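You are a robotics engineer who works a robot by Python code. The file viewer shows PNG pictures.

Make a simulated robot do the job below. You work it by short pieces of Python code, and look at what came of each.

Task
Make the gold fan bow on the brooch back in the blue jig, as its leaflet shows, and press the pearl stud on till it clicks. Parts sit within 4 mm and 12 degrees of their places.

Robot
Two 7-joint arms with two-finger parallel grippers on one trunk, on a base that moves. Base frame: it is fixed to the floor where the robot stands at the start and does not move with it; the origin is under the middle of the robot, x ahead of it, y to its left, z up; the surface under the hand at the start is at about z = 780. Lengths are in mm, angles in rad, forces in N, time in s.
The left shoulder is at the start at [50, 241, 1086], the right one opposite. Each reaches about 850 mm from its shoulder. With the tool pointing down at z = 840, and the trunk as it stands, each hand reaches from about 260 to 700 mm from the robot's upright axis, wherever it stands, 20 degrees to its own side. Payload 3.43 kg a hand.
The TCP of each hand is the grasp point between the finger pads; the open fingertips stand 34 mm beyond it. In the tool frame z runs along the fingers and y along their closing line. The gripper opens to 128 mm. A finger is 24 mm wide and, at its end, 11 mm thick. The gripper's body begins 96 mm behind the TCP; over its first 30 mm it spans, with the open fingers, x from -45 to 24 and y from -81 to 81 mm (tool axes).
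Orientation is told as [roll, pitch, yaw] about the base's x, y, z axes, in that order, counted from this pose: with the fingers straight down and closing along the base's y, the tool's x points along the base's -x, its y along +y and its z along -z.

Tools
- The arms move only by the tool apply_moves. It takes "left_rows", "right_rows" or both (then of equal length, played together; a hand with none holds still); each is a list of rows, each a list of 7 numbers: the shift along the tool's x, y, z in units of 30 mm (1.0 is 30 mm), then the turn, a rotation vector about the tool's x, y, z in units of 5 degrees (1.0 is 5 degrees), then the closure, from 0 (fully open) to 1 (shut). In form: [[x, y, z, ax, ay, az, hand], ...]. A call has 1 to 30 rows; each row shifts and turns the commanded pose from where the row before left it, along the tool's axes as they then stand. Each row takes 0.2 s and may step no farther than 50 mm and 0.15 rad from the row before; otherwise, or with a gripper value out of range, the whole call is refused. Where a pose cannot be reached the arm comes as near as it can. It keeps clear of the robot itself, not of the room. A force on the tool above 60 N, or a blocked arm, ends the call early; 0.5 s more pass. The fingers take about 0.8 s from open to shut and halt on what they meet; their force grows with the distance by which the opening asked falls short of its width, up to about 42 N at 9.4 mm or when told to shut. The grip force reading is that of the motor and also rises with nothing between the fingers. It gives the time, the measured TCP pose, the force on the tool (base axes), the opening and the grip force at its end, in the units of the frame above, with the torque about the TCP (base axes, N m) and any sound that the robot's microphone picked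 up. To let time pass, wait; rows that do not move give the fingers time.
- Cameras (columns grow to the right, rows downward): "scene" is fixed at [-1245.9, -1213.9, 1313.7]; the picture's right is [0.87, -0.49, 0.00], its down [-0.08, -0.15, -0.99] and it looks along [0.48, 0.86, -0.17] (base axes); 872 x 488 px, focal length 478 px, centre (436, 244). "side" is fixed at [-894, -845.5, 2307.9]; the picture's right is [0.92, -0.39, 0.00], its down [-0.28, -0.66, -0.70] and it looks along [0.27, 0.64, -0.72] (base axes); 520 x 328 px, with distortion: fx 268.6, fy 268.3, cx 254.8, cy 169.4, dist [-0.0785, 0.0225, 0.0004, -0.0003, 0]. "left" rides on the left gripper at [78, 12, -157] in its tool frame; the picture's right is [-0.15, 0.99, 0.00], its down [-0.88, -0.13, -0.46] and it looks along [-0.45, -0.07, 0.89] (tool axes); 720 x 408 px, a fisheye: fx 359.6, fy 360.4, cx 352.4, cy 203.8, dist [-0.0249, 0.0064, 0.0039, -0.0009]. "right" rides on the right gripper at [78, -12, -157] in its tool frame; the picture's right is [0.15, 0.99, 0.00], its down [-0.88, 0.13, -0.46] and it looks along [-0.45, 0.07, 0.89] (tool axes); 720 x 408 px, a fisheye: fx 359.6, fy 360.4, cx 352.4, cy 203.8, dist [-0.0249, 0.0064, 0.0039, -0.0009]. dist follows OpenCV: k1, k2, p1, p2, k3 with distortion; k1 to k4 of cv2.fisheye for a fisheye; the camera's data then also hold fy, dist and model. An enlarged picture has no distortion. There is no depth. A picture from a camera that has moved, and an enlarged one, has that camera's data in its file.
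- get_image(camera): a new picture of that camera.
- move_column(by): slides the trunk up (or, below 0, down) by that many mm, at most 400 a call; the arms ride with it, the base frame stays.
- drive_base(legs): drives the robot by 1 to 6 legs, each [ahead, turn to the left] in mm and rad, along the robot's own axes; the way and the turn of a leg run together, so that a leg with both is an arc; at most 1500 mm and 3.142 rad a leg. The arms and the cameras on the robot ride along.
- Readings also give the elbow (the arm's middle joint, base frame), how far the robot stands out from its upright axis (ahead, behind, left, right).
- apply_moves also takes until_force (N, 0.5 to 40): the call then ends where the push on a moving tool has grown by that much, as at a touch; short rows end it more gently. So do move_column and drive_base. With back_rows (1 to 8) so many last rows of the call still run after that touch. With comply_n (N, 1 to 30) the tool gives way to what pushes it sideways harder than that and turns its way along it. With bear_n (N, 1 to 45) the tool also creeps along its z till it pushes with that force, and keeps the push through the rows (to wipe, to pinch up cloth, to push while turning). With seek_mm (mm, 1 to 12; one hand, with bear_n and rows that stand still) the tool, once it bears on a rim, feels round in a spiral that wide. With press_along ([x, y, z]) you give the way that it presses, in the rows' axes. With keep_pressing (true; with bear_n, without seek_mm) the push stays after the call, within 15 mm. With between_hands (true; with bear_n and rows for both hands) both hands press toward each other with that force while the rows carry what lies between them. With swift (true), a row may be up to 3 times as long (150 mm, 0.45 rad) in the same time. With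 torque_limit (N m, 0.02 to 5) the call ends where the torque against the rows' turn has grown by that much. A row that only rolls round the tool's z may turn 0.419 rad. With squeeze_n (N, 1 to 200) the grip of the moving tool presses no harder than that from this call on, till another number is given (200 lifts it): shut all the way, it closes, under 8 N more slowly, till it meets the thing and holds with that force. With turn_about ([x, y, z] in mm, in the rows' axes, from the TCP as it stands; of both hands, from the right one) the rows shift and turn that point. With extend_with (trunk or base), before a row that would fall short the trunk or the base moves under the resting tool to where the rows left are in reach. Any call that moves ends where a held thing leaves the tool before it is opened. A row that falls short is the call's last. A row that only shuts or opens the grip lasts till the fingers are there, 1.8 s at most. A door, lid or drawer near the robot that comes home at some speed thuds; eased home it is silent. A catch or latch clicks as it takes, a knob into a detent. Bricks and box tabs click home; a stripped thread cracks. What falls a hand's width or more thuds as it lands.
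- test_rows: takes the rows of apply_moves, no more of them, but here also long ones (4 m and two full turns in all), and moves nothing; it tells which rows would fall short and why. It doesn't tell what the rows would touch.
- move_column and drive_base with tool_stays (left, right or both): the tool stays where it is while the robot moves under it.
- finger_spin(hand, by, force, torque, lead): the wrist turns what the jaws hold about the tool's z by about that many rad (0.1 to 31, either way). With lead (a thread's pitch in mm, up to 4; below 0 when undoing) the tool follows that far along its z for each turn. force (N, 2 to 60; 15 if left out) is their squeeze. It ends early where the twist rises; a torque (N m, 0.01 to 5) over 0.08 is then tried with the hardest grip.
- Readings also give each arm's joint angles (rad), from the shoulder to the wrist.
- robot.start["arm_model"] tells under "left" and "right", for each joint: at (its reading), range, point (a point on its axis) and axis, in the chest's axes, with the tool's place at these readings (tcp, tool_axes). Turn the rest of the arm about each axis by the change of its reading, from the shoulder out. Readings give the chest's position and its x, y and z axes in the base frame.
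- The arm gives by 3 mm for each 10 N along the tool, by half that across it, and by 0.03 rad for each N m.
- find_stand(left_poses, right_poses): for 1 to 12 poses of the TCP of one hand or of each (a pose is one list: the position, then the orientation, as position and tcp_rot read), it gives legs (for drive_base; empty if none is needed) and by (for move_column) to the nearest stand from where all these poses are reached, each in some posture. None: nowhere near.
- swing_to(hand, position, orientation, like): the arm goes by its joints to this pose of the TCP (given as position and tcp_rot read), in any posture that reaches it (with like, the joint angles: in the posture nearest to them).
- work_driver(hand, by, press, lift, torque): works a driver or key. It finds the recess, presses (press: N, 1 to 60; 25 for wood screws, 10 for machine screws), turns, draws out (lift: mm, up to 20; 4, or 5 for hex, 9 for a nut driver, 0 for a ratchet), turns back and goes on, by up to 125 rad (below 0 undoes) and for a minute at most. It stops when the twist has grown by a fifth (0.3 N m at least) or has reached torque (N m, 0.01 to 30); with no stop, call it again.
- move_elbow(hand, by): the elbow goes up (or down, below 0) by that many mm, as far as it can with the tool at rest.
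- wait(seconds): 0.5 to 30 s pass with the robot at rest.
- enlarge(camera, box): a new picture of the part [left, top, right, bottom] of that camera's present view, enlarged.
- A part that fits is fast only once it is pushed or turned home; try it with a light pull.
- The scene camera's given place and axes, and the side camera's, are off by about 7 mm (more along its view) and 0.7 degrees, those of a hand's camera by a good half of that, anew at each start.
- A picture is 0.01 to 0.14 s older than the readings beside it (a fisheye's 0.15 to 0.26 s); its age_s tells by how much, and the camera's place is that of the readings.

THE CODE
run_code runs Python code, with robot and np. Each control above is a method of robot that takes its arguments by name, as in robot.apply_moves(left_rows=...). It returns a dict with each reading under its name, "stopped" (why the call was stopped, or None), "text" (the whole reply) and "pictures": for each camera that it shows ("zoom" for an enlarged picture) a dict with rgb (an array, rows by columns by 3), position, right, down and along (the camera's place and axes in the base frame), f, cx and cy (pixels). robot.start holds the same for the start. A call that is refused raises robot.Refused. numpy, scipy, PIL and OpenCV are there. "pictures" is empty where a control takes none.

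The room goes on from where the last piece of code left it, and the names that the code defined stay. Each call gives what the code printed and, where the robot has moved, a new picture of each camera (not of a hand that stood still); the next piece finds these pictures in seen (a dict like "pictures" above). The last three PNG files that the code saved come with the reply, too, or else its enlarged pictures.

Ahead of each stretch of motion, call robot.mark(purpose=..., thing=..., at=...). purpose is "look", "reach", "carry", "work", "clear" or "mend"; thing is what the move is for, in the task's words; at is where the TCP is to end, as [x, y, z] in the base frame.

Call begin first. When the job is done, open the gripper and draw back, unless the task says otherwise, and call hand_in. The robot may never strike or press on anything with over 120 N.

Request:
begin()

```text
The code runs in /workdir/runs/start0.
t: 0.0
left_position: [455.5, 332.1, 1103.1]
left_tcp_rot: [0.001, -0.002, 0.001]
left_ft_force: [-0.3, -0.4, 0.3]
left_torque: [-0.01, 0.01, 0.02]
left_opening: 128.1
left_grip_force: 0.0
left_joint angles: [-0.497, 2.419, 0.719, 1.431, 2.283, -1.686, 0.41]
left_elbow: [180.1, 433.2, 1289.1]
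right_position: [438.6, -45.5, 1051.2]
right_tcp_rot: [-0.001, 0.001, 0.001]
right_ft_force: [-0.2, 0.2, 0.2]
right_torque: [0.04, 0.01, 0.02]
right_opening: 127.9
right_grip_force: 0.0
right_joint angles: [1.817, 0.264, -1.248, 1.471, -1.354, 1.97, -1.85]
right_elbow: [345.0, -303.0, 1166.4]
trunk travel left (down, up): [-258.0, 144.0]
robot x, y, heading: [0.0, 0.9, 0.004]
stands out: [501.0, 280.0, 509.0, 371.0]
chest position: [-1.0, -0.8, 1086.6]
chest axes: [[1.0, 0.0, 0.0], [0.0, 1.0, 0.0], [0.0, 0.0, 1.0]]
at 0 s; pictures: scene, right, left, side
```

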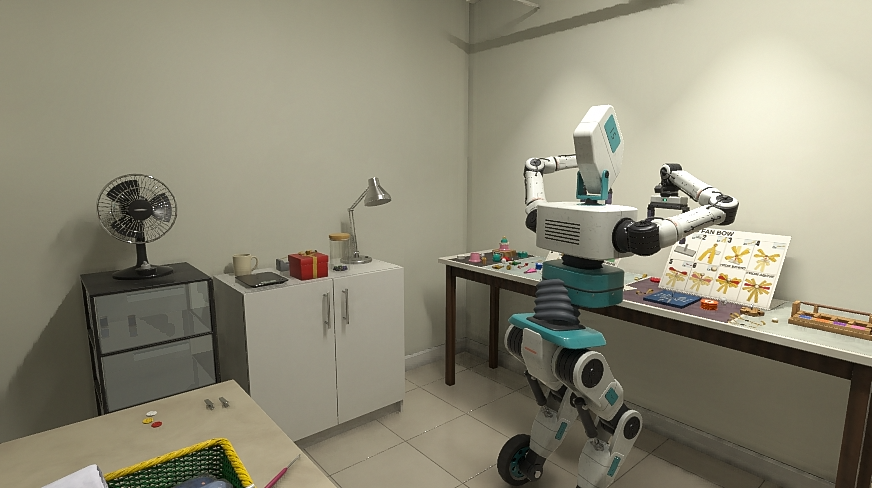

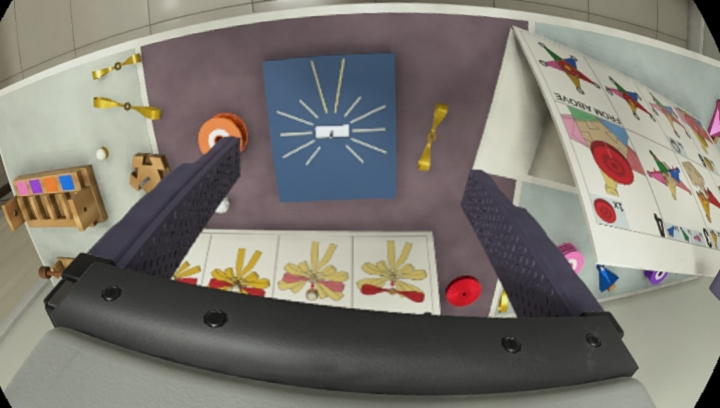

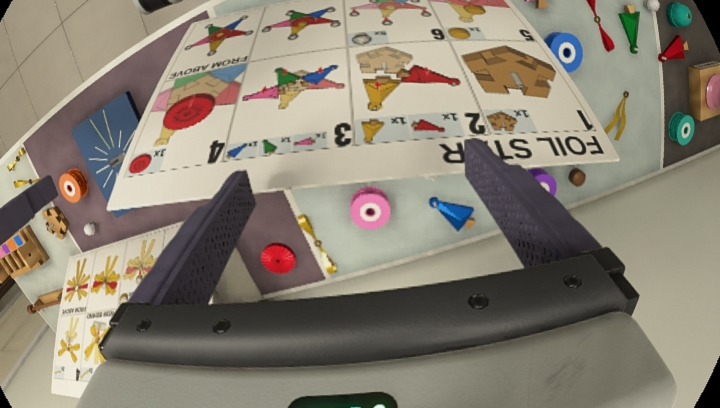

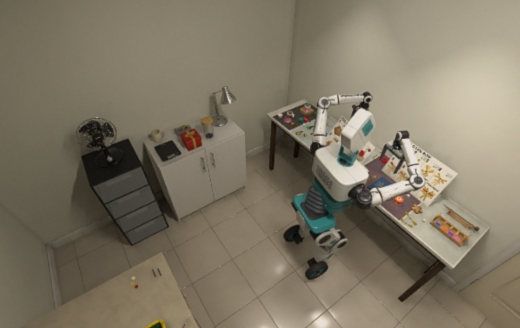

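```python
from PIL import Image
import cv2
def save(p,name,scale=1):
    im=Image.fromarray(p['rgb'] if isinstance(p,dict) else p)
    if scale!=1: im=im.resize((int(im.width*scale),int(im.height*scale)),Image.LANCZOS)
    im.save(name)
r=robot.enlarge(camera='scene',box=[655,220,800,315]); z=r['pictures']['zoom']; print(z['rgb'].shape, {k:v for k,v in z.items() if k!='rgb'})
save(z,'a.png')
print(r['text'])
print(robot.start.keys())
print(robot.start['arm_model'])
```

```text
(488, 872, 3) {'position': array([-1245.9, -1213.9,  1313.7]), 'right': array([ 0.8725, -0.4887,  0.    ]), 'down': array([-0.0836, -0.1492, -0.9853]), 'along': array([ 0.4815,  0.8596, -0.1711]), 'f': 2457.5, 'cx': -1061.4, 'cy': 123.3, 'age_s': 0.082}
5.14 times; it has an f, cx and cy of its own
dict_keys(['stopped', 'text', 't', 'left_position', 'left_tcp_rot', 'left_ft_force', 'left_torque', 'left_opening', 'left_grip_force', 'left_joint angles', 'left_elbow', 'right_position', 'right_tcp_rot', 'right_ft_force', 'right_torque', 'right_opening', 'right_grip_force', 'right_joint angles', 'right_elbow', 'trunk travel left (down, up)', 'robot x, y, heading', 'stands out', 'chest position', 'chest axes', 'pictures', 'arm_model'])
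{'left': {'at': [-0.49742, 2.41903, 0.71838, 1.431, 2.28359, -1.68581, 0.41085], 'range': [[-1.15192, 2.96706], [-0.40143, 2.56563], [-2.56563, 2.56563], [0.03491, 2.51327], [-2.86234, 2.86234], [-2.00713, 2.00713], [-3.00197, 3.00197]], 'point': [[50.0, 176.7, 0.0], [50.0, 241.1, 0.0], [83.3, 302.7, 61.3], [178.3, 436.3, 204.8], [270.4, 412.7, 228.8], [456.2, 331.7, 252.3], [456.2, 331.7, 197.3]], 'axis': [[0.0, -1.0, 0.0], [0.8788, 0.0, -0.4772], [-0.3579, -0.6613, -0.6592], [0.3409, 0.5647, -0.7516], [-0.9107, 0.3967, -0.1149], [-0.3994, -0.9168, 0.0001], [0.0, 0.0002, 1.0]], 'slides': [False, False, False, False, False, False, False], 'tcp': [456.2, 331.7, 16.3], 'tool_axes': [[-1.0, 0.0, 0.0], [0.0, 1.0, -0.0002], [0.0, -0.0002, -1.0]]}, 'right': {'at': [1.81671, 0.26302, -1.24739, 1.47131, -1.3549, 1.97117, -1.85022], 'range': [[-1.15192, 2.96706], [-0.40143, 2.56563], [-2.56563, 2.56563], [0.03491, 2.51327], [-2.86234, 2.86234], [-2.00713, 2.00713], [-3.00197, 3.00197]], 'point': [[50.0, -176.8, 0.0], [50.0, -241.2, 0.0], [137.1, -265.3, 21.9], [343.6, -303.5, 80.2], [386.3, -225.5, 121.6], [438.1, -44.9, 201.1], [438.1, -44.9, 146.1]], 'axis': [[0.0, -1.0, 0.0], [0.2434, 0.0, -0.9699], [0.9365, -0.2601, 0.235], [-0.311, -0.3069, 0.8995], [0.254, 0.8852, 0.3899], [-0.9612, 0.2758, 0.0], [0.0, 0.0, -1.0]], 'slides': [False, False, False, False, False, False, False], 'tcp': [438.1, -44.9, -34.9], 'tool_axes': [[-1.0, 0.0, 0.0], [0.0, 1.0, 0.0], [0.0, 0.0, -1.0]]}}
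at 0 s; pictures: a.png
```

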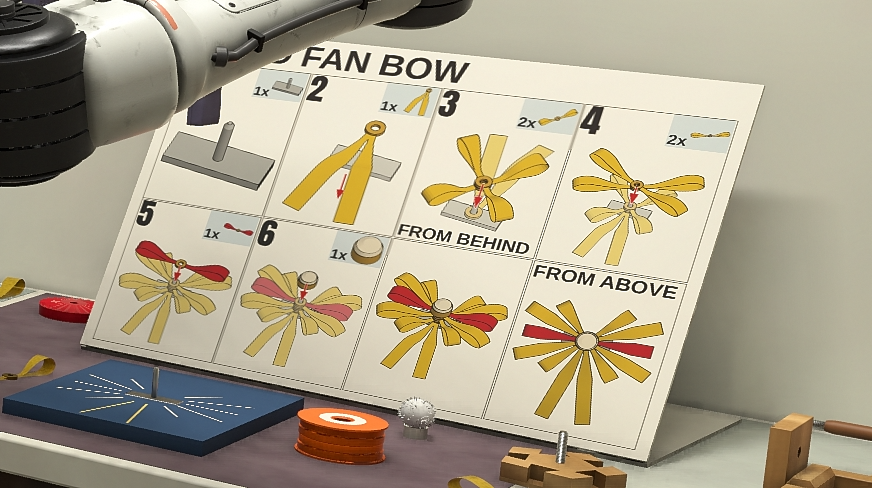

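```python
def zoom(cam,box,name=None):
    z=robot.enlarge(camera=cam,box=box)['pictures']['zoom']
    if name: save(z,name)
    return z
z1=zoom('scene',[695,228,785,273],'a.png')
z2=zoom('scene',[690,262,780,307],'b.png')
z3=zoom('scene',[625,270,770,340],'c.png')
```

```text
at 0 s; pictures: a.png, b.png, c.png
```

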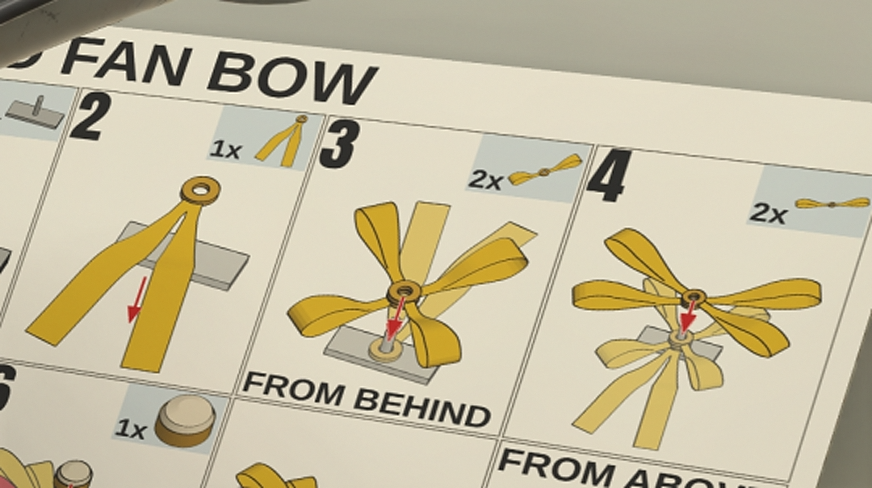

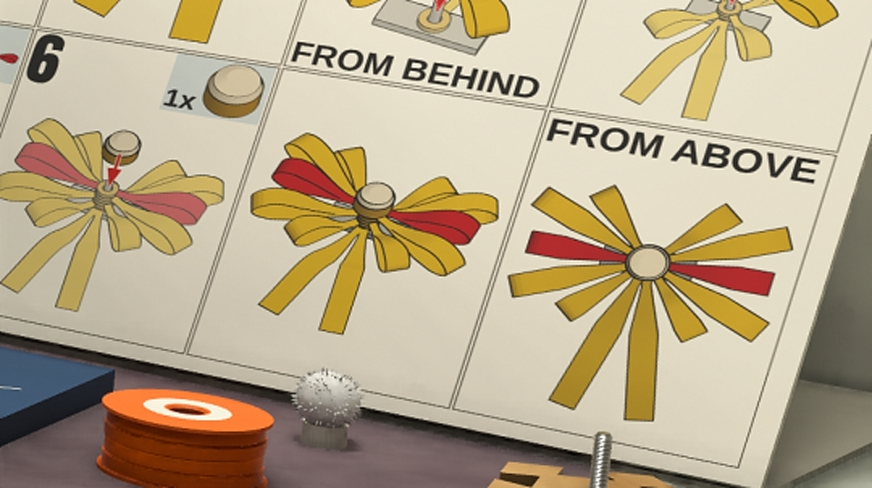

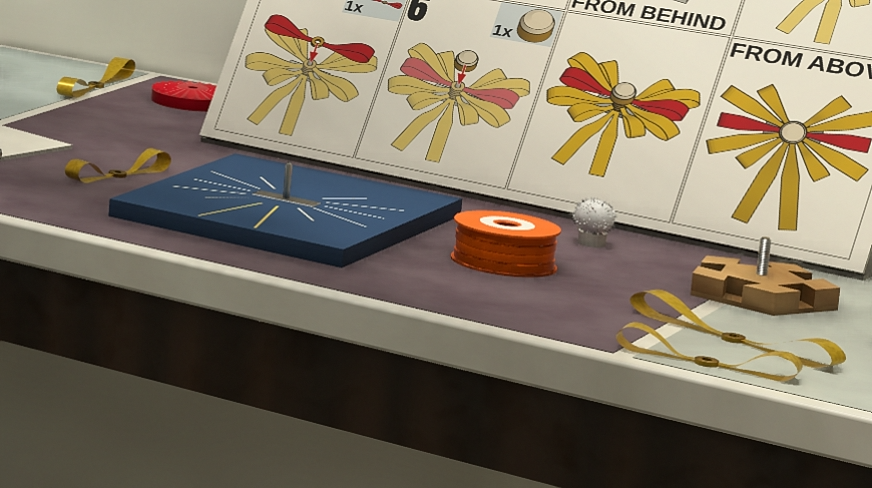

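```python
zr1=zoom('right',[240,45,480,210],'a.png')
zr2=zoom('right',[60,40,260,220],'b.png')
zr3=zoom('right',[170,225,520,320],'c.png')
for z in (zr1,zr2,zr3): print({k:v for k,v in z.items() if k!='rgb'})
print({k:v for k,v in robot.start['pictures']['right'].items() if k!='rgb'})
```

```text
{'position': array([ 359.8,  -56.3, 1207.9]), 'right': array([-1.450e-01,  9.894e-01,  9.000e-04]), 'down': array([0.8811, 0.1287, 0.455 ]), 'along': array([ 0.4501,  0.0668, -0.8905]), 'f': 957.5, 'cx': 334.8, 'cy': 590.3, 'age_s': 0.196}
{'position': array([ 359.8,  -56.3, 1207.9]), 'right': array([-1.450e-01,  9.894e-01,  9.000e-04]), 'down': array([0.8811, 0.1287, 0.455 ]), 'along': array([ 0.4501,  0.0668, -0.8905]), 'f': 760.9, 'cx': 920.1, 'cy': 594.2, 'age_s': 0.196}
{'position': array([ 359.8,  -56.3, 1207.9]), 'right': array([-1.450e-01,  9.894e-01,  9.000e-04]), 'down': array([0.8811, 0.1287, 0.455 ]), 'along': array([ 0.4501,  0.0668, -0.8905]), 'f': 647.0, 'cx': 378.2, 'cy': 220.5, 'age_s': 0.196}
{'position': array([ 359.8,  -56.3, 1207.9]), 'right': array([-1.450e-01,  9.894e-01,  9.000e-04]), 'down': array([0.8811, 0.1287, 0.455 ]), 'along': array([ 0.4501,  0.0668, -0.8905]), 'f': 359.6, 'cx': 352.4, 'cy': 203.8, 'fy': 360.4, 'dist': array([-0.0249,  0.0064,  0.0039, -0.0009]), 'model': 'fisheye', 'age_s': 0.196}
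at 0 s; pictures: a.png, b.png, c.png
```

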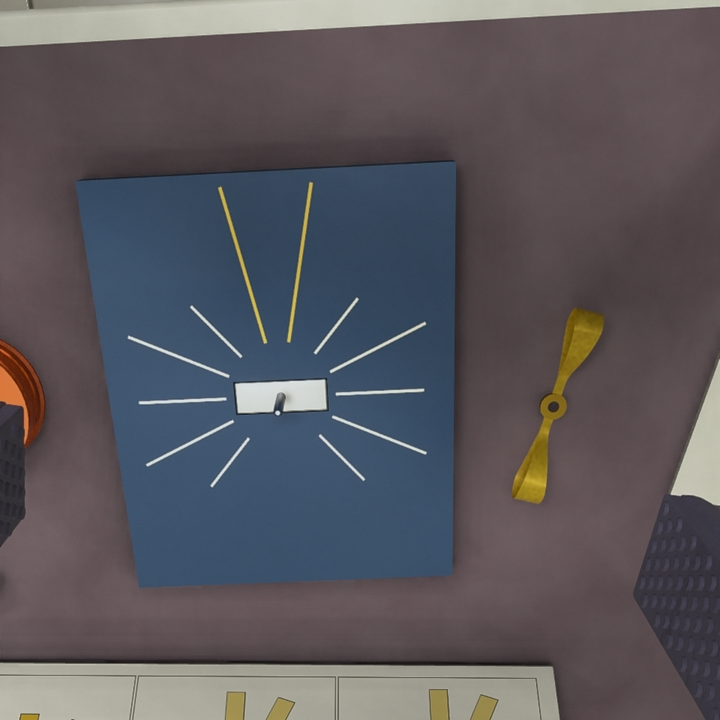

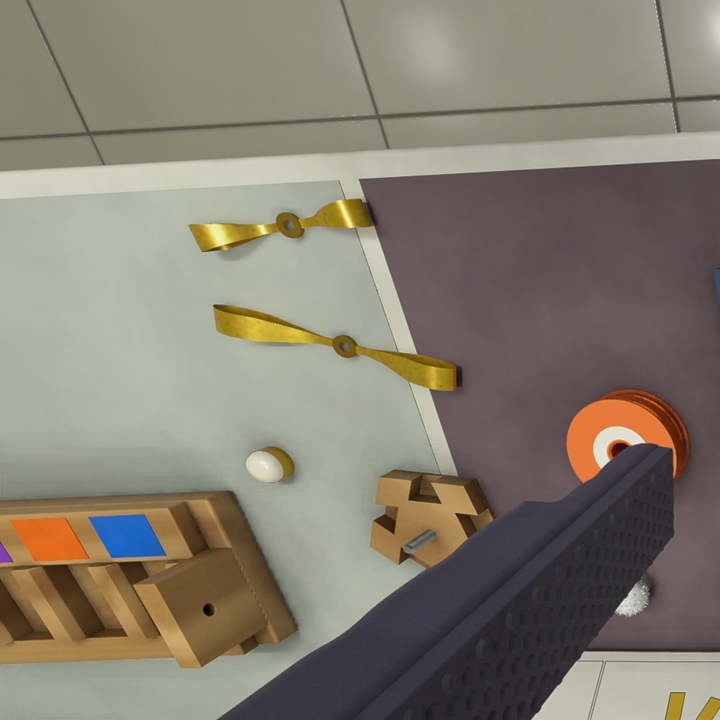

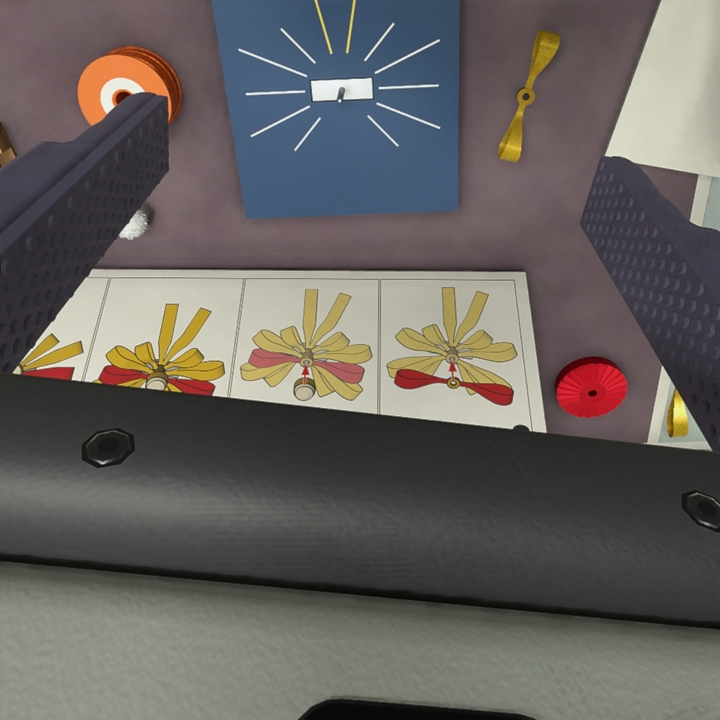

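```python
zl1=zoom('left',[520,0,720,200],'a.png')
zl2=zoom('left',[240,170,500,300],'b.png')
zs=zoom('scene',[435,230,560,290],'c.png')
```

```text
at 0 s; pictures: a.png, b.png, c.png
```

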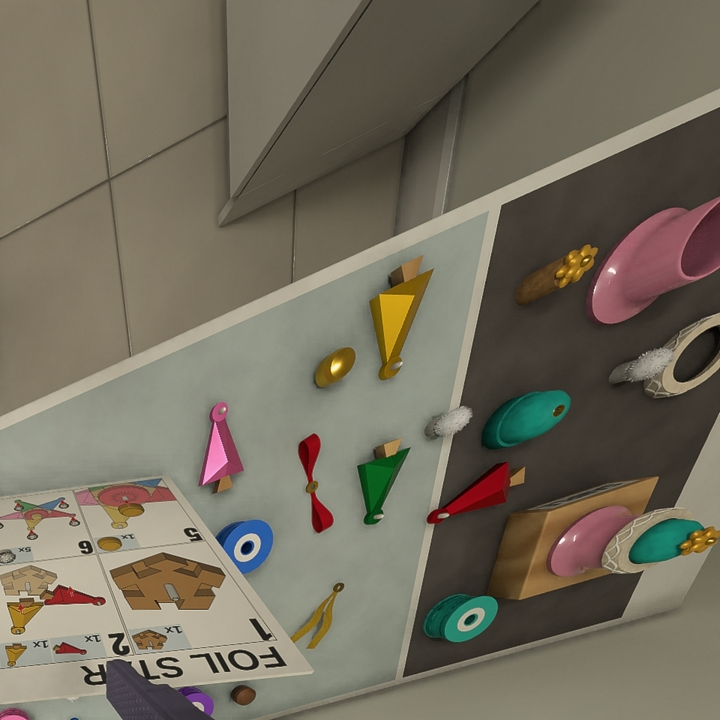

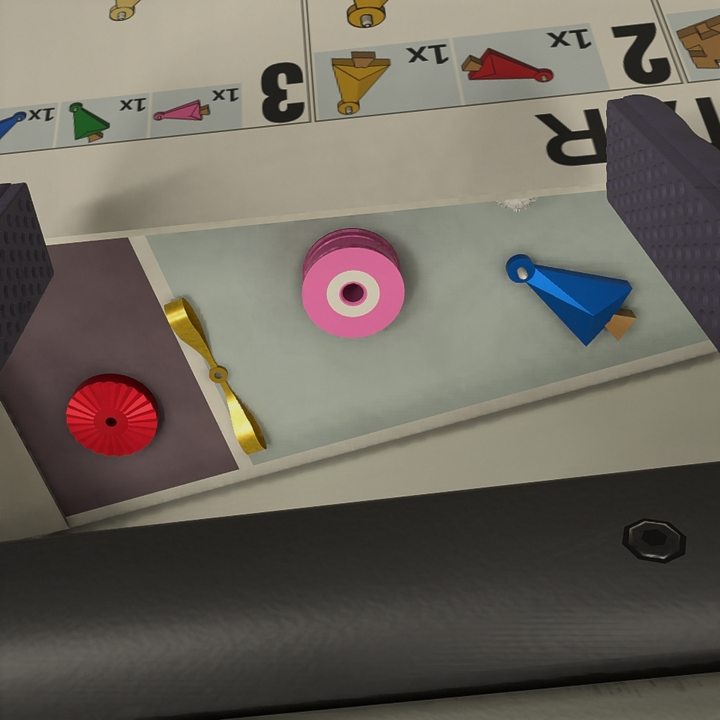

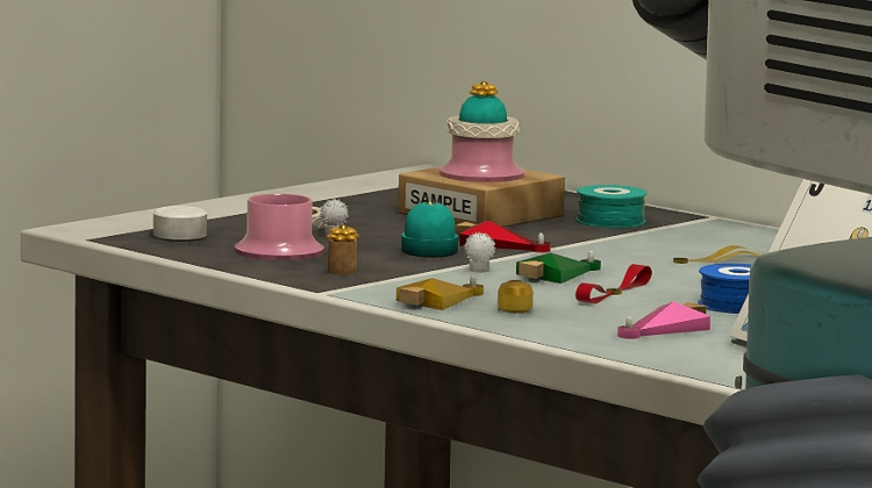

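```python
def ray(p,u,v):
    if p.get('model')=='fisheye':
        K=np.array([[p['f'],0,p['cx']],[0,p['fy'],p['cy']],[0,0,1.]])
        x,y=cv2.fisheye.undistortPoints(np.array([[[u,v]]],float),K,np.array(p['dist'],float)).ravel()
    elif 'dist' in p:
        K=np.array([[p['f'],0,p['cx']],[0,p['fy'],p['cy']],[0,0,1.]])
        x,y=cv2.undistortPoints(np.array([[[u,v]]],float),K,np.array(p['dist'],float)).ravel()
    else:
        x,y=(u-p['cx'])/p['f'],(v-p['cy'])/p['f']
    d=np.array(p['right'])*x+np.array(p['down'])*y+np.array(p['along'])
    return np.array(p['position'],float),d/np.linalg.norm(d)
def onz(p,u,v,z=780):
    o,d=ray(p,u,v); return o+d*(z-o[2])/d[2]
def proj(p,X):
    X=np.array(X,float)-np.array(p['position'])
    c=np.array([X@p['right'],X@p['down'],X@p['along']])
    if p.get('model')=='fisheye':
        K=np.array([[p['f'],0,p['cx']],[0,p['fy'],p['cy']],[0,0,1.]])
        return cv2.fisheye.distortPoints(np.array([[c[:2]/c[2]]]),K,np.array(p['dist'],float)).ravel()
    if 'dist' in p:
        K=np.array([[p['f'],0,p['cx']],[0,p['fy'],p['cy']],[0,0,1.]])
        return cv2.projectPoints(c[None],np.zeros(3),np.zeros(3),K,np.array(p['dist'],float))[0].ravel()
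    return np.array([p['cx']+p['f']*c[0]/c[2],p['cy']+p['f']*c[1]/c[2]])
def tri(*obs):
    A=np.zeros((3,3));b=np.zeros(3);rs=[]
    for p,u,v in obs:
        o,d=ray(p,u,v);M=np.eye(3)-np.outer(d,d);A+=M;b+=M@o;rs.append((o,M))
    X=np.linalg.solve(A,b)
    return X,[round(float(np.linalg.norm(M@(X-o))),2) for o,M in rs]
np.set_printoptions(precision=2,suppress=True)
print('post base',onz(zr1,281,397,792),'top',onz(zr1,278,412,815))
for n,p in dict(j1=(77,181),j2=(456,162),j3=(452,575),j4=(140,587)).items(): print(n,onz(zr1,*p,792))
print('shortA',onz(zr1,553,407,783),onz(zr1,588,312,790),onz(zr1,527,500,790))
print('shortB',onz(zr2,289,225,783),onz(zr2,196,238,790),onz(zr2,368,212,790))
print('longB',onz(zr2,344,346,783),onz(zr2,214,318,790),onz(zr2,456,378,790))
print('pearl',onz(zr2,275,463,783),onz(zr2,265,466,795))
print('spool',onz(zr2,620,455,805))
print('longA',onz(zl2,218,375,783),onz(zl2,175,302,790),onz(zl2,256,452,790))
print('red',onz(zl1,312,487,783),onz(zl1,310,435,790),onz(zl1,323,530,790))
print('tails',onz(zl1,338,587,783),onz(zl1,312,647,783),onz(zl1,293,638,783))
print('blue spool',onz(zl1,247,545,805))
print('green',onz(zl1,384,475,790))
print('scene: post',onz(z3,288,199,792), 'shortA',onz(z3,118,174,783),'longA',onz(z3,96,85,783),'shortB',onz(z3,706,360,783),'longB',onz(z3,733,336,783),'red',onz(zs,614,291,783),'tails',onz(zs,680,260,783))
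print(tri((z3,288,199),(zr1,281,397)),tri((z3,288,163),(zr1,278,412)),tri((z3,118,174),(zr1,553,407)),tri((z3,706,360),(zr2,289,225)))
a=zoom('side',[270,90,380,170],'a.png');b=zoom('side',[350,130,470,240],'b.png')
zl3=zoom('left',[100,0,400,220],'c.png')
```

```text
post base [478.49 -62.55 792.  ] top [478.49 -62.69 815.  ]
j1 [ 402.91 -153.87  792.  ]
j2 [374.1   -5.18 792.  ]
j3 [553.59  29.81 792.  ]
j4 [ 581.94 -119.2   792.  ]
shortA [467.78  60.05 783.  ] [423.42  62.64 790.  ] [511.11  57.11 790.  ]
shortB [ 414.38 -368.19  783.  ] [ 426.26 -410.11  790.  ] [ 401.88 -323.43  790.  ]
longB [ 471.16 -352.33  783.  ] [ 464.55 -411.53  790.  ] [ 477.83 -291.08  790.  ]
pearl [ 544.32 -404.3   783.  ] [ 541.73 -400.43  795.  ]
spool [ 502.95 -199.81  805.  ]
longA [684.37 244.51 783.  ] [626.39 230.66 790.  ] [740.89 258.96 790.  ]
red [367.13 718.32 783.  ] [317.9  697.66 790.  ] [414.35 737.93 790.  ]
tails [486.19 782.39 783.  ] [564.65 770.66 783.  ] [547.43 740.71 783.  ]
blue spool [416.52 640.31 805.  ]
green [367.25 790.59 790.  ]
scene: post [430.95 -99.43 792.  ] shortA [414.52  14.09 783.  ] longA [614.47 186.88 783.  ] shortB [ 372.9  -391.16  783.  ] longB [ 427.81 -375.96  783.  ] red [303.45 645.73 783.  ] tails [417.21 706.2  783.  ]
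(array([483.75, -63.42, 775.29]), [0.77, 0.77]) (array([482.92, -62.82, 800.05]), [0.14, 0.14]) (array([474.6 ,  62.64, 763.44]), [3.32, 3.32]) (array([ 414.  , -373.14,  771.76]), [3.11, 3.11])
at 0 s; pictures: a.png, b.png, c.png
```

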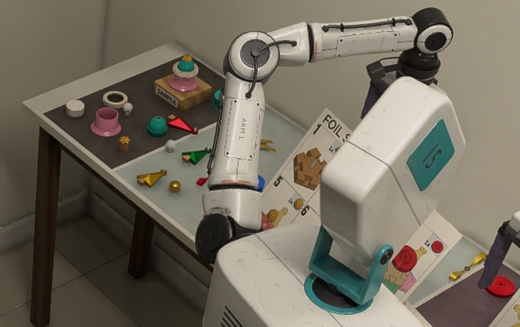

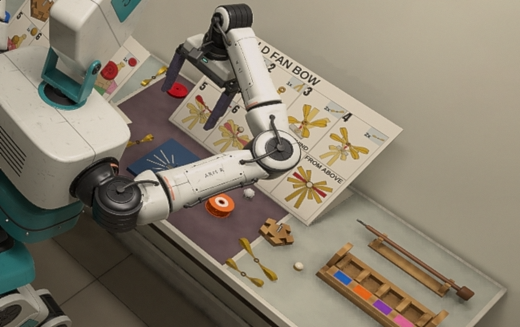

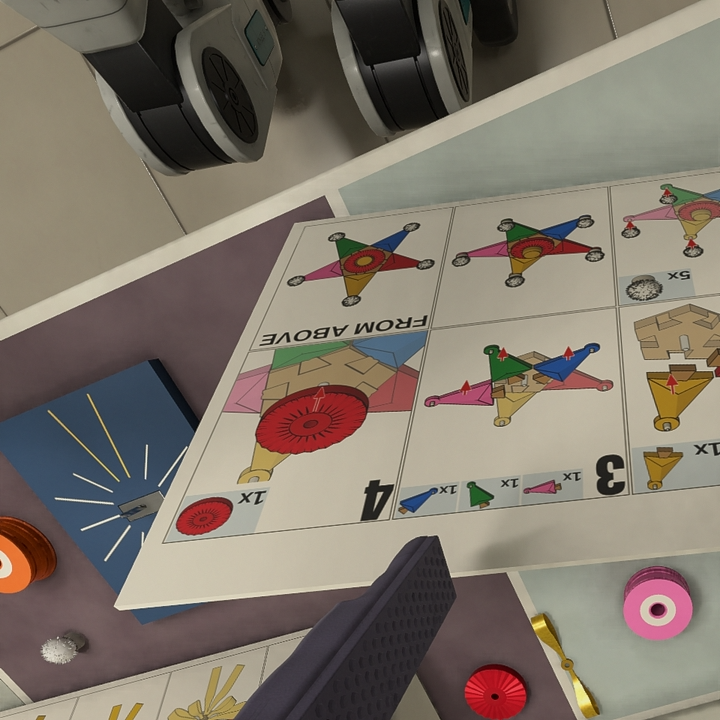

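```python
P0=robot.start['pictures']
print('star TR',tri((zl3,116,607),(P0['right'],597,264)))
print('star BR',tri((zl3,296,222),(P0['right'],513,27)), onz(zl3,296,222,782))
print('star BL',onz(zl1,163,476,782))
X,_=tri((zl3,116,607),(P0['right'],597,264))
print('star TL',onz(zl1,313,673,X[2]))
print('star foot back', onz(zl2,60,243,782),onz(zl2,600,192,782),onz(zr3,604,157,782))
print('fan BL',onz(zr3,526,272,782), 'B other',onz(zr3,100,270,782))
print('fan TR', tri((z,764,85),(b,403,132)) if False else '')
print('table front',onz(zr2,0,171,780),onz(zr2,719,131,780),onz(zl3,0,321,780),onz(zl3,700,2,780),onz(zl1,0,416,780),onz(zl1,719,92,780))
print('table back',onz(zl2,70,529,780),onz(zl2,719,352,780),onz(zl1,300,712,780))
print('tri check spool',tri((P0['left'],72,187),(P0['right'],221,137)),'red rosette',tri((zl2,111,422),(zr3,592,394)), 'jig corner',tri((zl3,149,360),(zr1,456,162)))
zA=zoom('left',[595,80,650,145],'a.png')
zB=zoom('right',[415,100,455,175],'b.png')
zC=zoom('scene',[722,308,772,336],'c.png')
```

```text
star TR (array([ 463.82,  130.02, 1045.8 ]), [0.34, 0.34])
star BR (array([311.68, 133.37, 784.54]), [4.27, 4.27]) [315.65 132.45 782.  ]
star BL [331.27 545.79 782.  ]
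star TL [ 480.83  540.49 1045.8 ]
star foot back [583.15 171.54 782.  ] [596.08 478.08 782.  ] [502.41 125.69 782.  ]
fan BL [602.71  94.83 782.  ] B other [ 648.28 -229.82  782.  ]
fan TR 
table front [ 410.41 -505.34  780.  ] [ 342.23 -156.35  780.  ] [342.65 -98.9  780.  ] [244.13 407.01 780.  ] [251.08 366.95 780.  ] [135.06 975.12 780.  ]
table back [794.98 120.41 780.  ] [714.17 550.84 780.  ] [670.94 783.29 780.  ]
tri check spool (array([ 508.5 , -207.11,  779.16]), [3.11, 3.11]) red rosette (array([702.92, 174.36, 793.87]), [0.77, 0.77]) jig corner (array([378.31,  -4.29, 783.84]), [3.92, 3.92])
at 0 s; pictures: a.png, b.png, c.png
```

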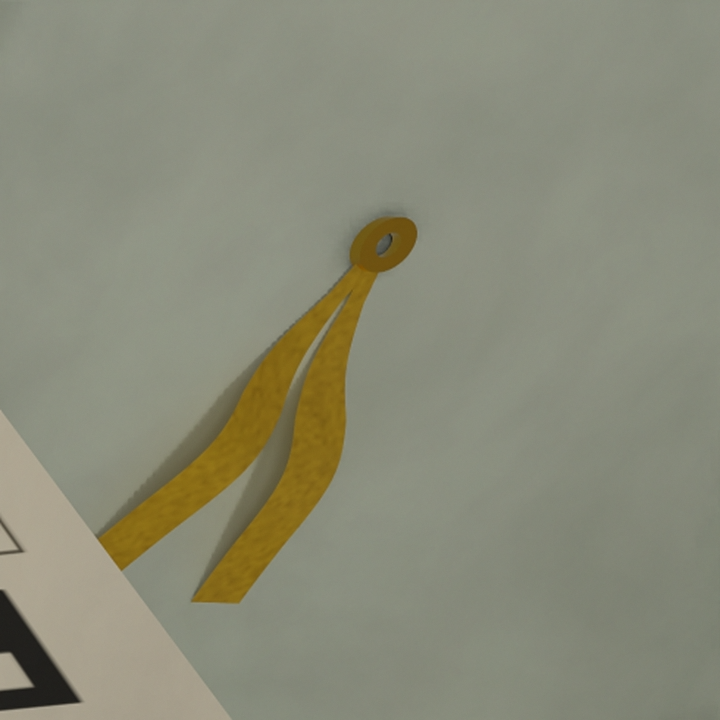

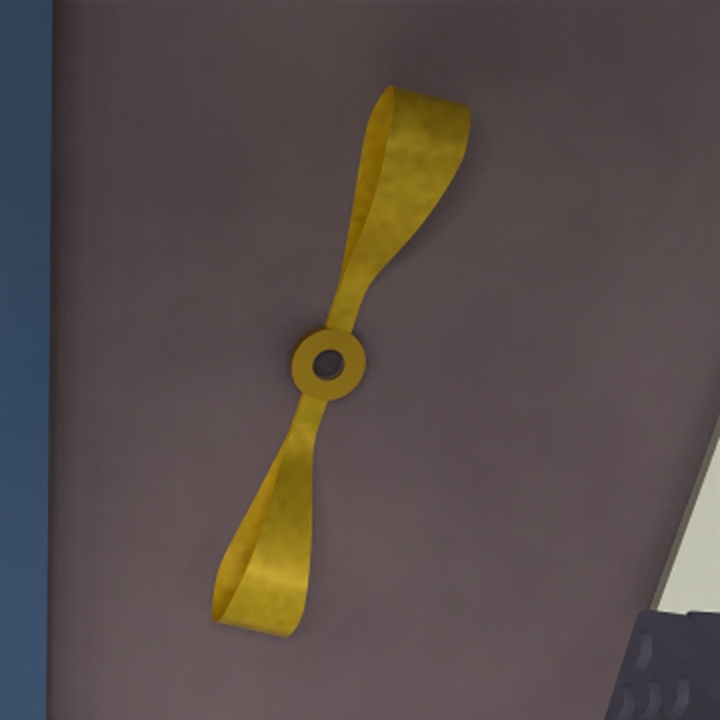

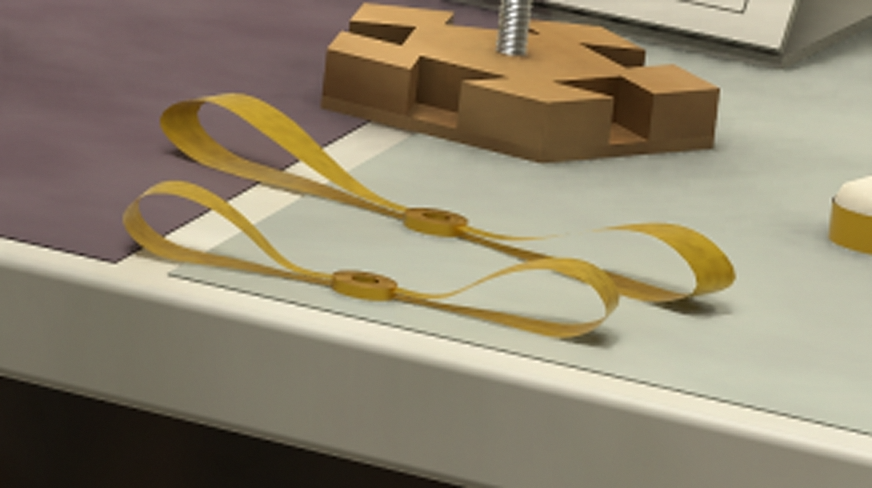

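```python
zp=zoom('right',[302,102,362,162],'a.png')
z5=zoom('right',[355,236,430,306]);save(np.ascontiguousarray(z5['rgb'][::-1,::-1]),'b.png')
z6=zoom('right',[278,236,352,306]);save(np.ascontiguousarray(z6['rgb'][::-1,::-1]),'c.png')
print(zp['f'],z5['f'])
```

```text
2685.9 2685.9
at 0 s; pictures: a.png, b.png, c.png
```

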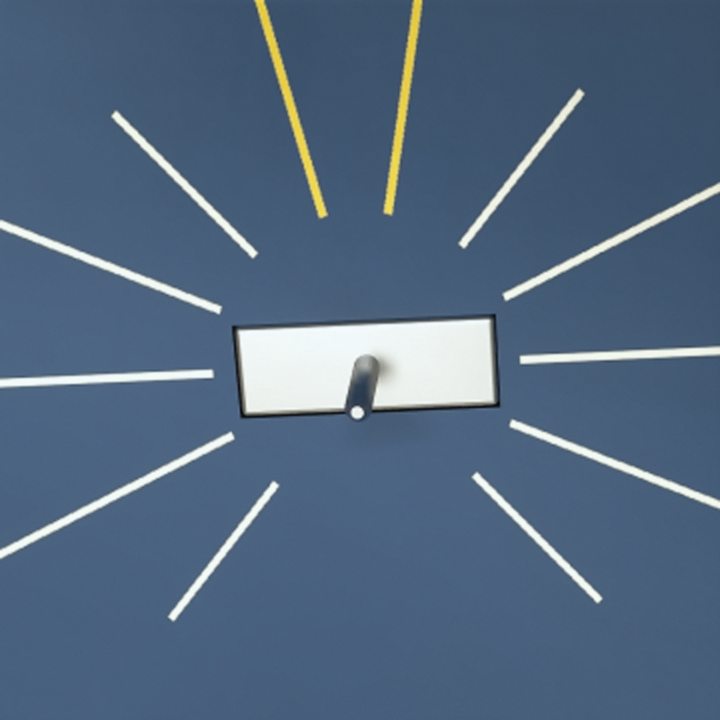

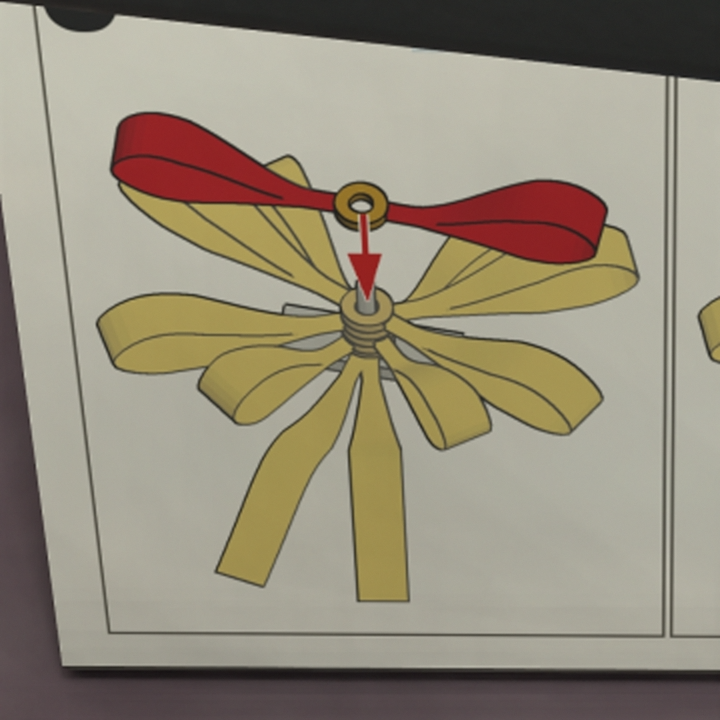

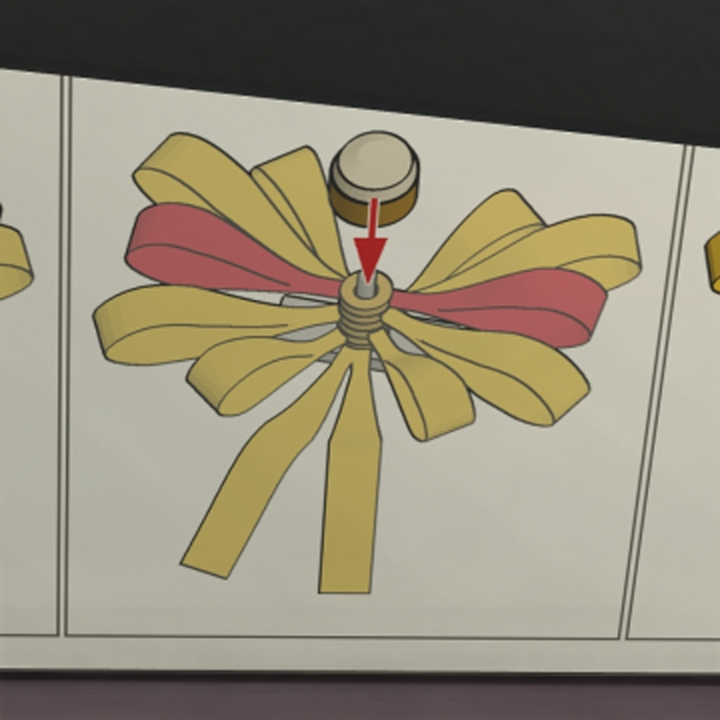

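```python
zg=zoom('scene',[620,150,760,260],'a.png')
zb=zoom('scene',[480,250,720,488],'b.png')
zf=zoom('scene',[738,274,778,304],'c.png')
```

```text
at 0 s; pictures: a.png, b.png, c.png
```

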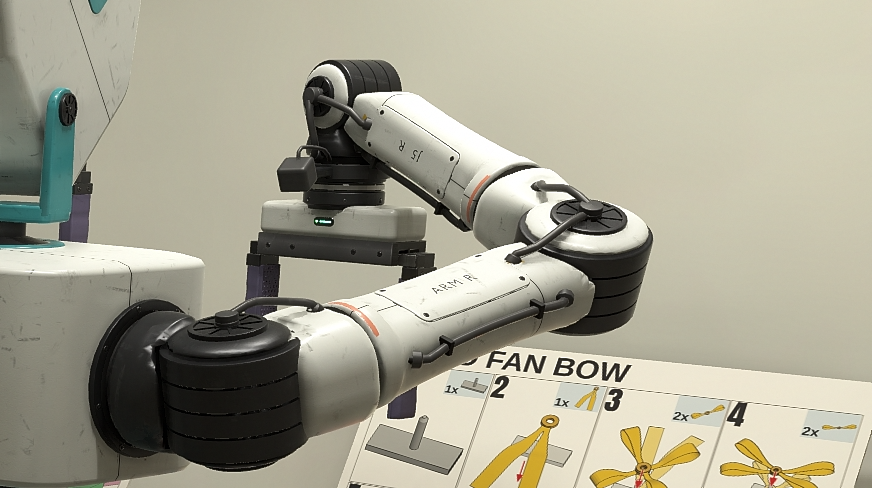

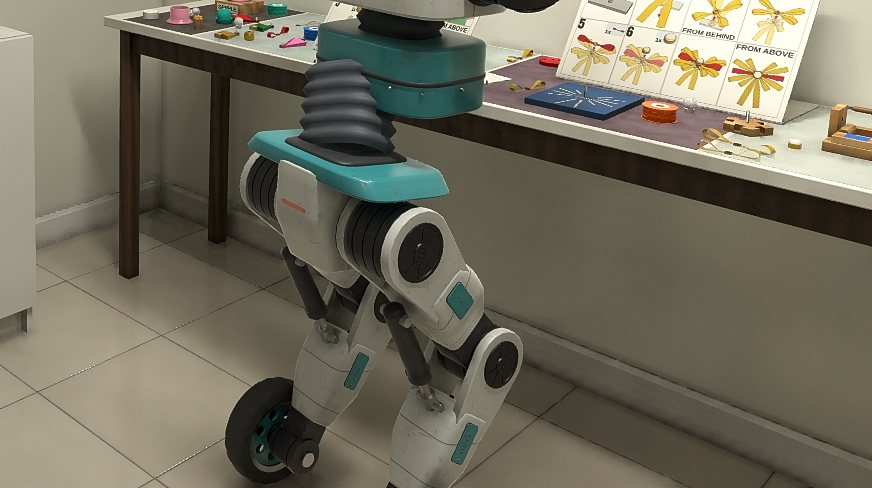

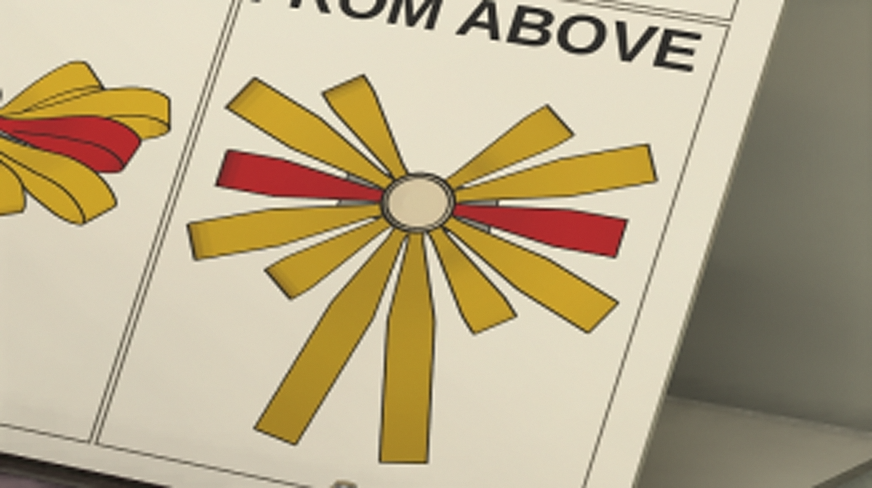

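```python
im=np.ascontiguousarray(z5['rgb'][::-1,::-1])[250:400,290:450]
im2=np.ascontiguousarray(z6['rgb'][::-1,::-1])[240:390,285:445]
save(np.hstack([im,im2]),'a.png',4.5)
im3=z1['rgb'][240:380,330:480];im4=z1['rgb'][250:390,615:765]
save(np.hstack([im3,im4]),'b.png',4.5)
# jig lines
L={'s1':((358,298),(212,486)),'s2':((191,306),(364,480)),'l1':((425,323),(147,465)),'l2':((128,337),(426,453)),'r':((424,390),(139,403)),'t1':((311,183),(289,342)),'t2':((220,187),(265,343))}
for k,(a,b) in L.items():
    A=onz(zr1,*a,792);B=onz(zr1,*b,792);d=A-B
    print(k,A,B,round(np.linalg.norm(d),1),round(np.degrees(np.arctan2(d[1],d[0])),1),(A+B)/2)
print('ring',onz(zB,328,364,783),np.linalg.norm(onz(zB,292,364,783)-onz(zB,366,364,783)),np.linalg.norm(onz(zB,313,364,783)-onz(zB,344,364,783)))
print('post dia',np.linalg.norm(onz(zp,346,405,815)-onz(zp,372,409,815)))
print('tails',onz(zA,386,244,783),onz(zA,216,602,781),onz(zA,110,553,783))
```

```text
s1 [431.56 -35.5  792.  ] [524.68 -89.08 792.  ] 107.4 150.1 [478.12 -62.29 792.  ]
s2 [ 445.05 -104.96  792.  ] [511.61 -20.07 792.  ] 107.9 -128.1 [478.33 -62.51 792.  ]
l1 [437.66  -5.58 792.  ] [ 518.78 -119.37  792.  ] 139.7 125.5 [478.22 -62.48 792.  ]
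l2 [ 461.95 -130.73  792.  ] [494.69   5.75 792.  ] 140.4 -103.5 [478.32 -62.49 792.  ]
r [466.25  -0.58 792.  ] [ 490.3  -124.52  792.  ] 126.3 101.0 [478.28 -62.55 792.  ]
t1 [390.07 -61.11 792.  ] [454.05 -62.03 792.  ] 64.0 179.2 [422.06 -61.57 792.  ]
t2 [396.83 -97.05 792.  ] [455.97 -72.21 792.  ] 64.1 -157.2 [426.4  -84.63 792.  ]
ring [467.56  60.06 783.  ] 11.9766632545556 5.017249102509574
post dia 3.92941478090071
tails [486.89 784.05 783.  ] [567.51 770.38 781.  ] [550.53 740.01 783.  ]
at 0 s; pictures: a.png, b.png
```

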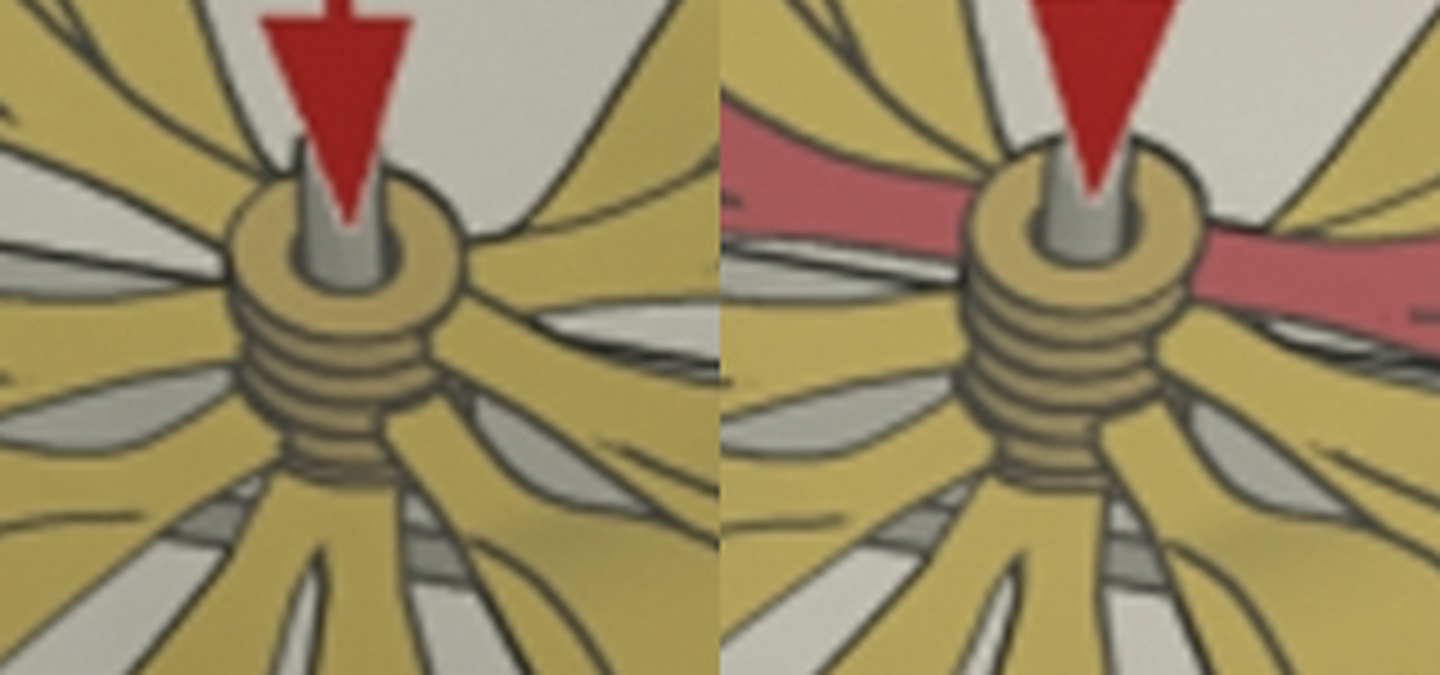

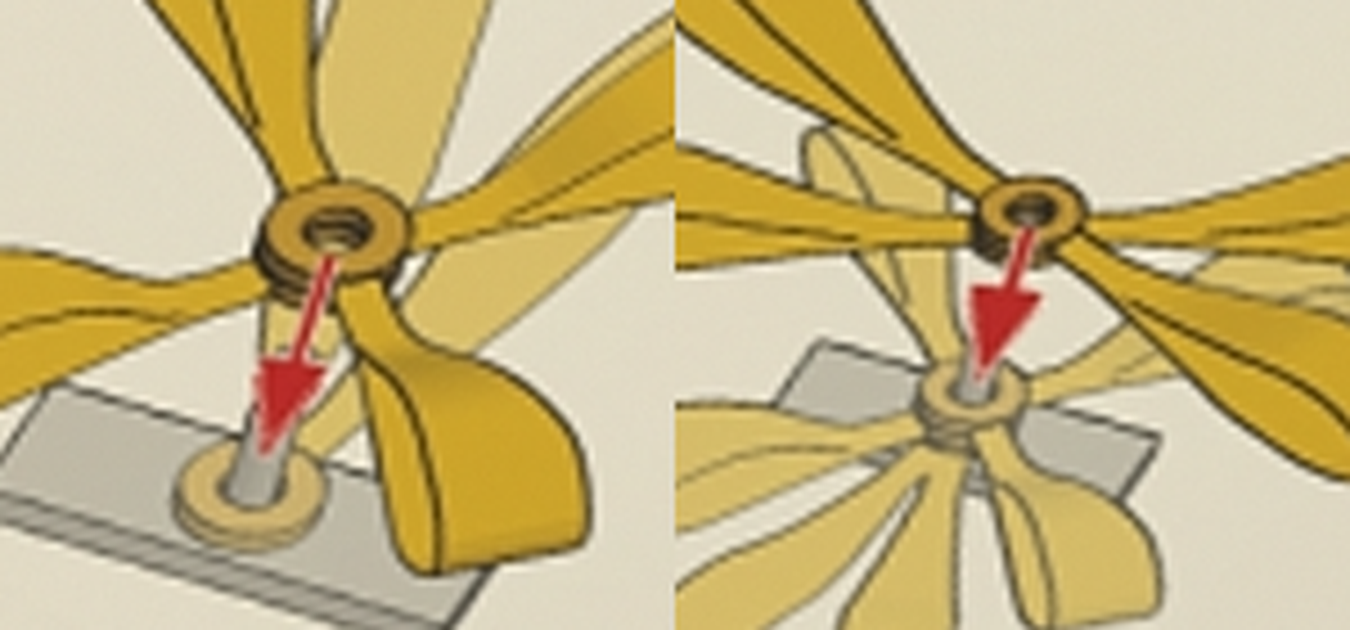

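```python
D=np.radians
lp=[[487,784,814,0,0,D(-22)],[478,-62,826,0,0,D(-169)],[684,244,814,0,0,D(14)],[478,-62,836,0,0,D(-103.5)],[367,718,814,0,0,D(23)],[478,-62,840,0,0,D(-79)]]
rp=[[468,60,814,0,0,D(-4)],[414,-368,814,0,0,D(-74)],[471,-352,814,0,0,D(-96)],[544,-404,814,0,0,D(-60)],[478,-62,830,0,0,D(-30)],[478,-62,830,0,0,D(52)],[478,-62,830,0,0,D(-54)]]
r=robot.find_stand(left_poses=lp,right_poses=rp);print(r['text'])
for p in lp:
    print(p[:3],robot.find_stand(left_poses=[p])['text'])
am=robot.start['arm_model']
for h in am:
    pt=np.array(am[h]['point']);print(h,np.linalg.norm(pt[3]-pt[1]),np.linalg.norm(pt[5]-pt[3]),np.linalg.norm(pt[5]-pt[1]))
```

```text
legs: None
by: None
[487, 784, 814] legs: [[0.0, 1.25], [237.2, 0.0], [0.0, -1.25]]
by: 0.0
[478, -62, 826] legs: [[75.0, 0.0]]
by: 0.0
[684, 244, 814] legs: [[150.0, 0.0]]
by: 0.0
[478, -62, 836] legs: [[0.0, -0.262]]
by: 0.0
[367, 718, 814] legs: [[0.0, 0.785], [106.1, 0.0], [0.0, -0.785]]
by: 0.0
[478, -62, 840] legs: [[0.0, -0.262]]
by: 0.0
left 310.6557097495554 300.7088625232053 486.68479532444815
right 310.66749105756145 300.7008812757289 479.1623002699607
at 0 s; pictures: scene, side
```

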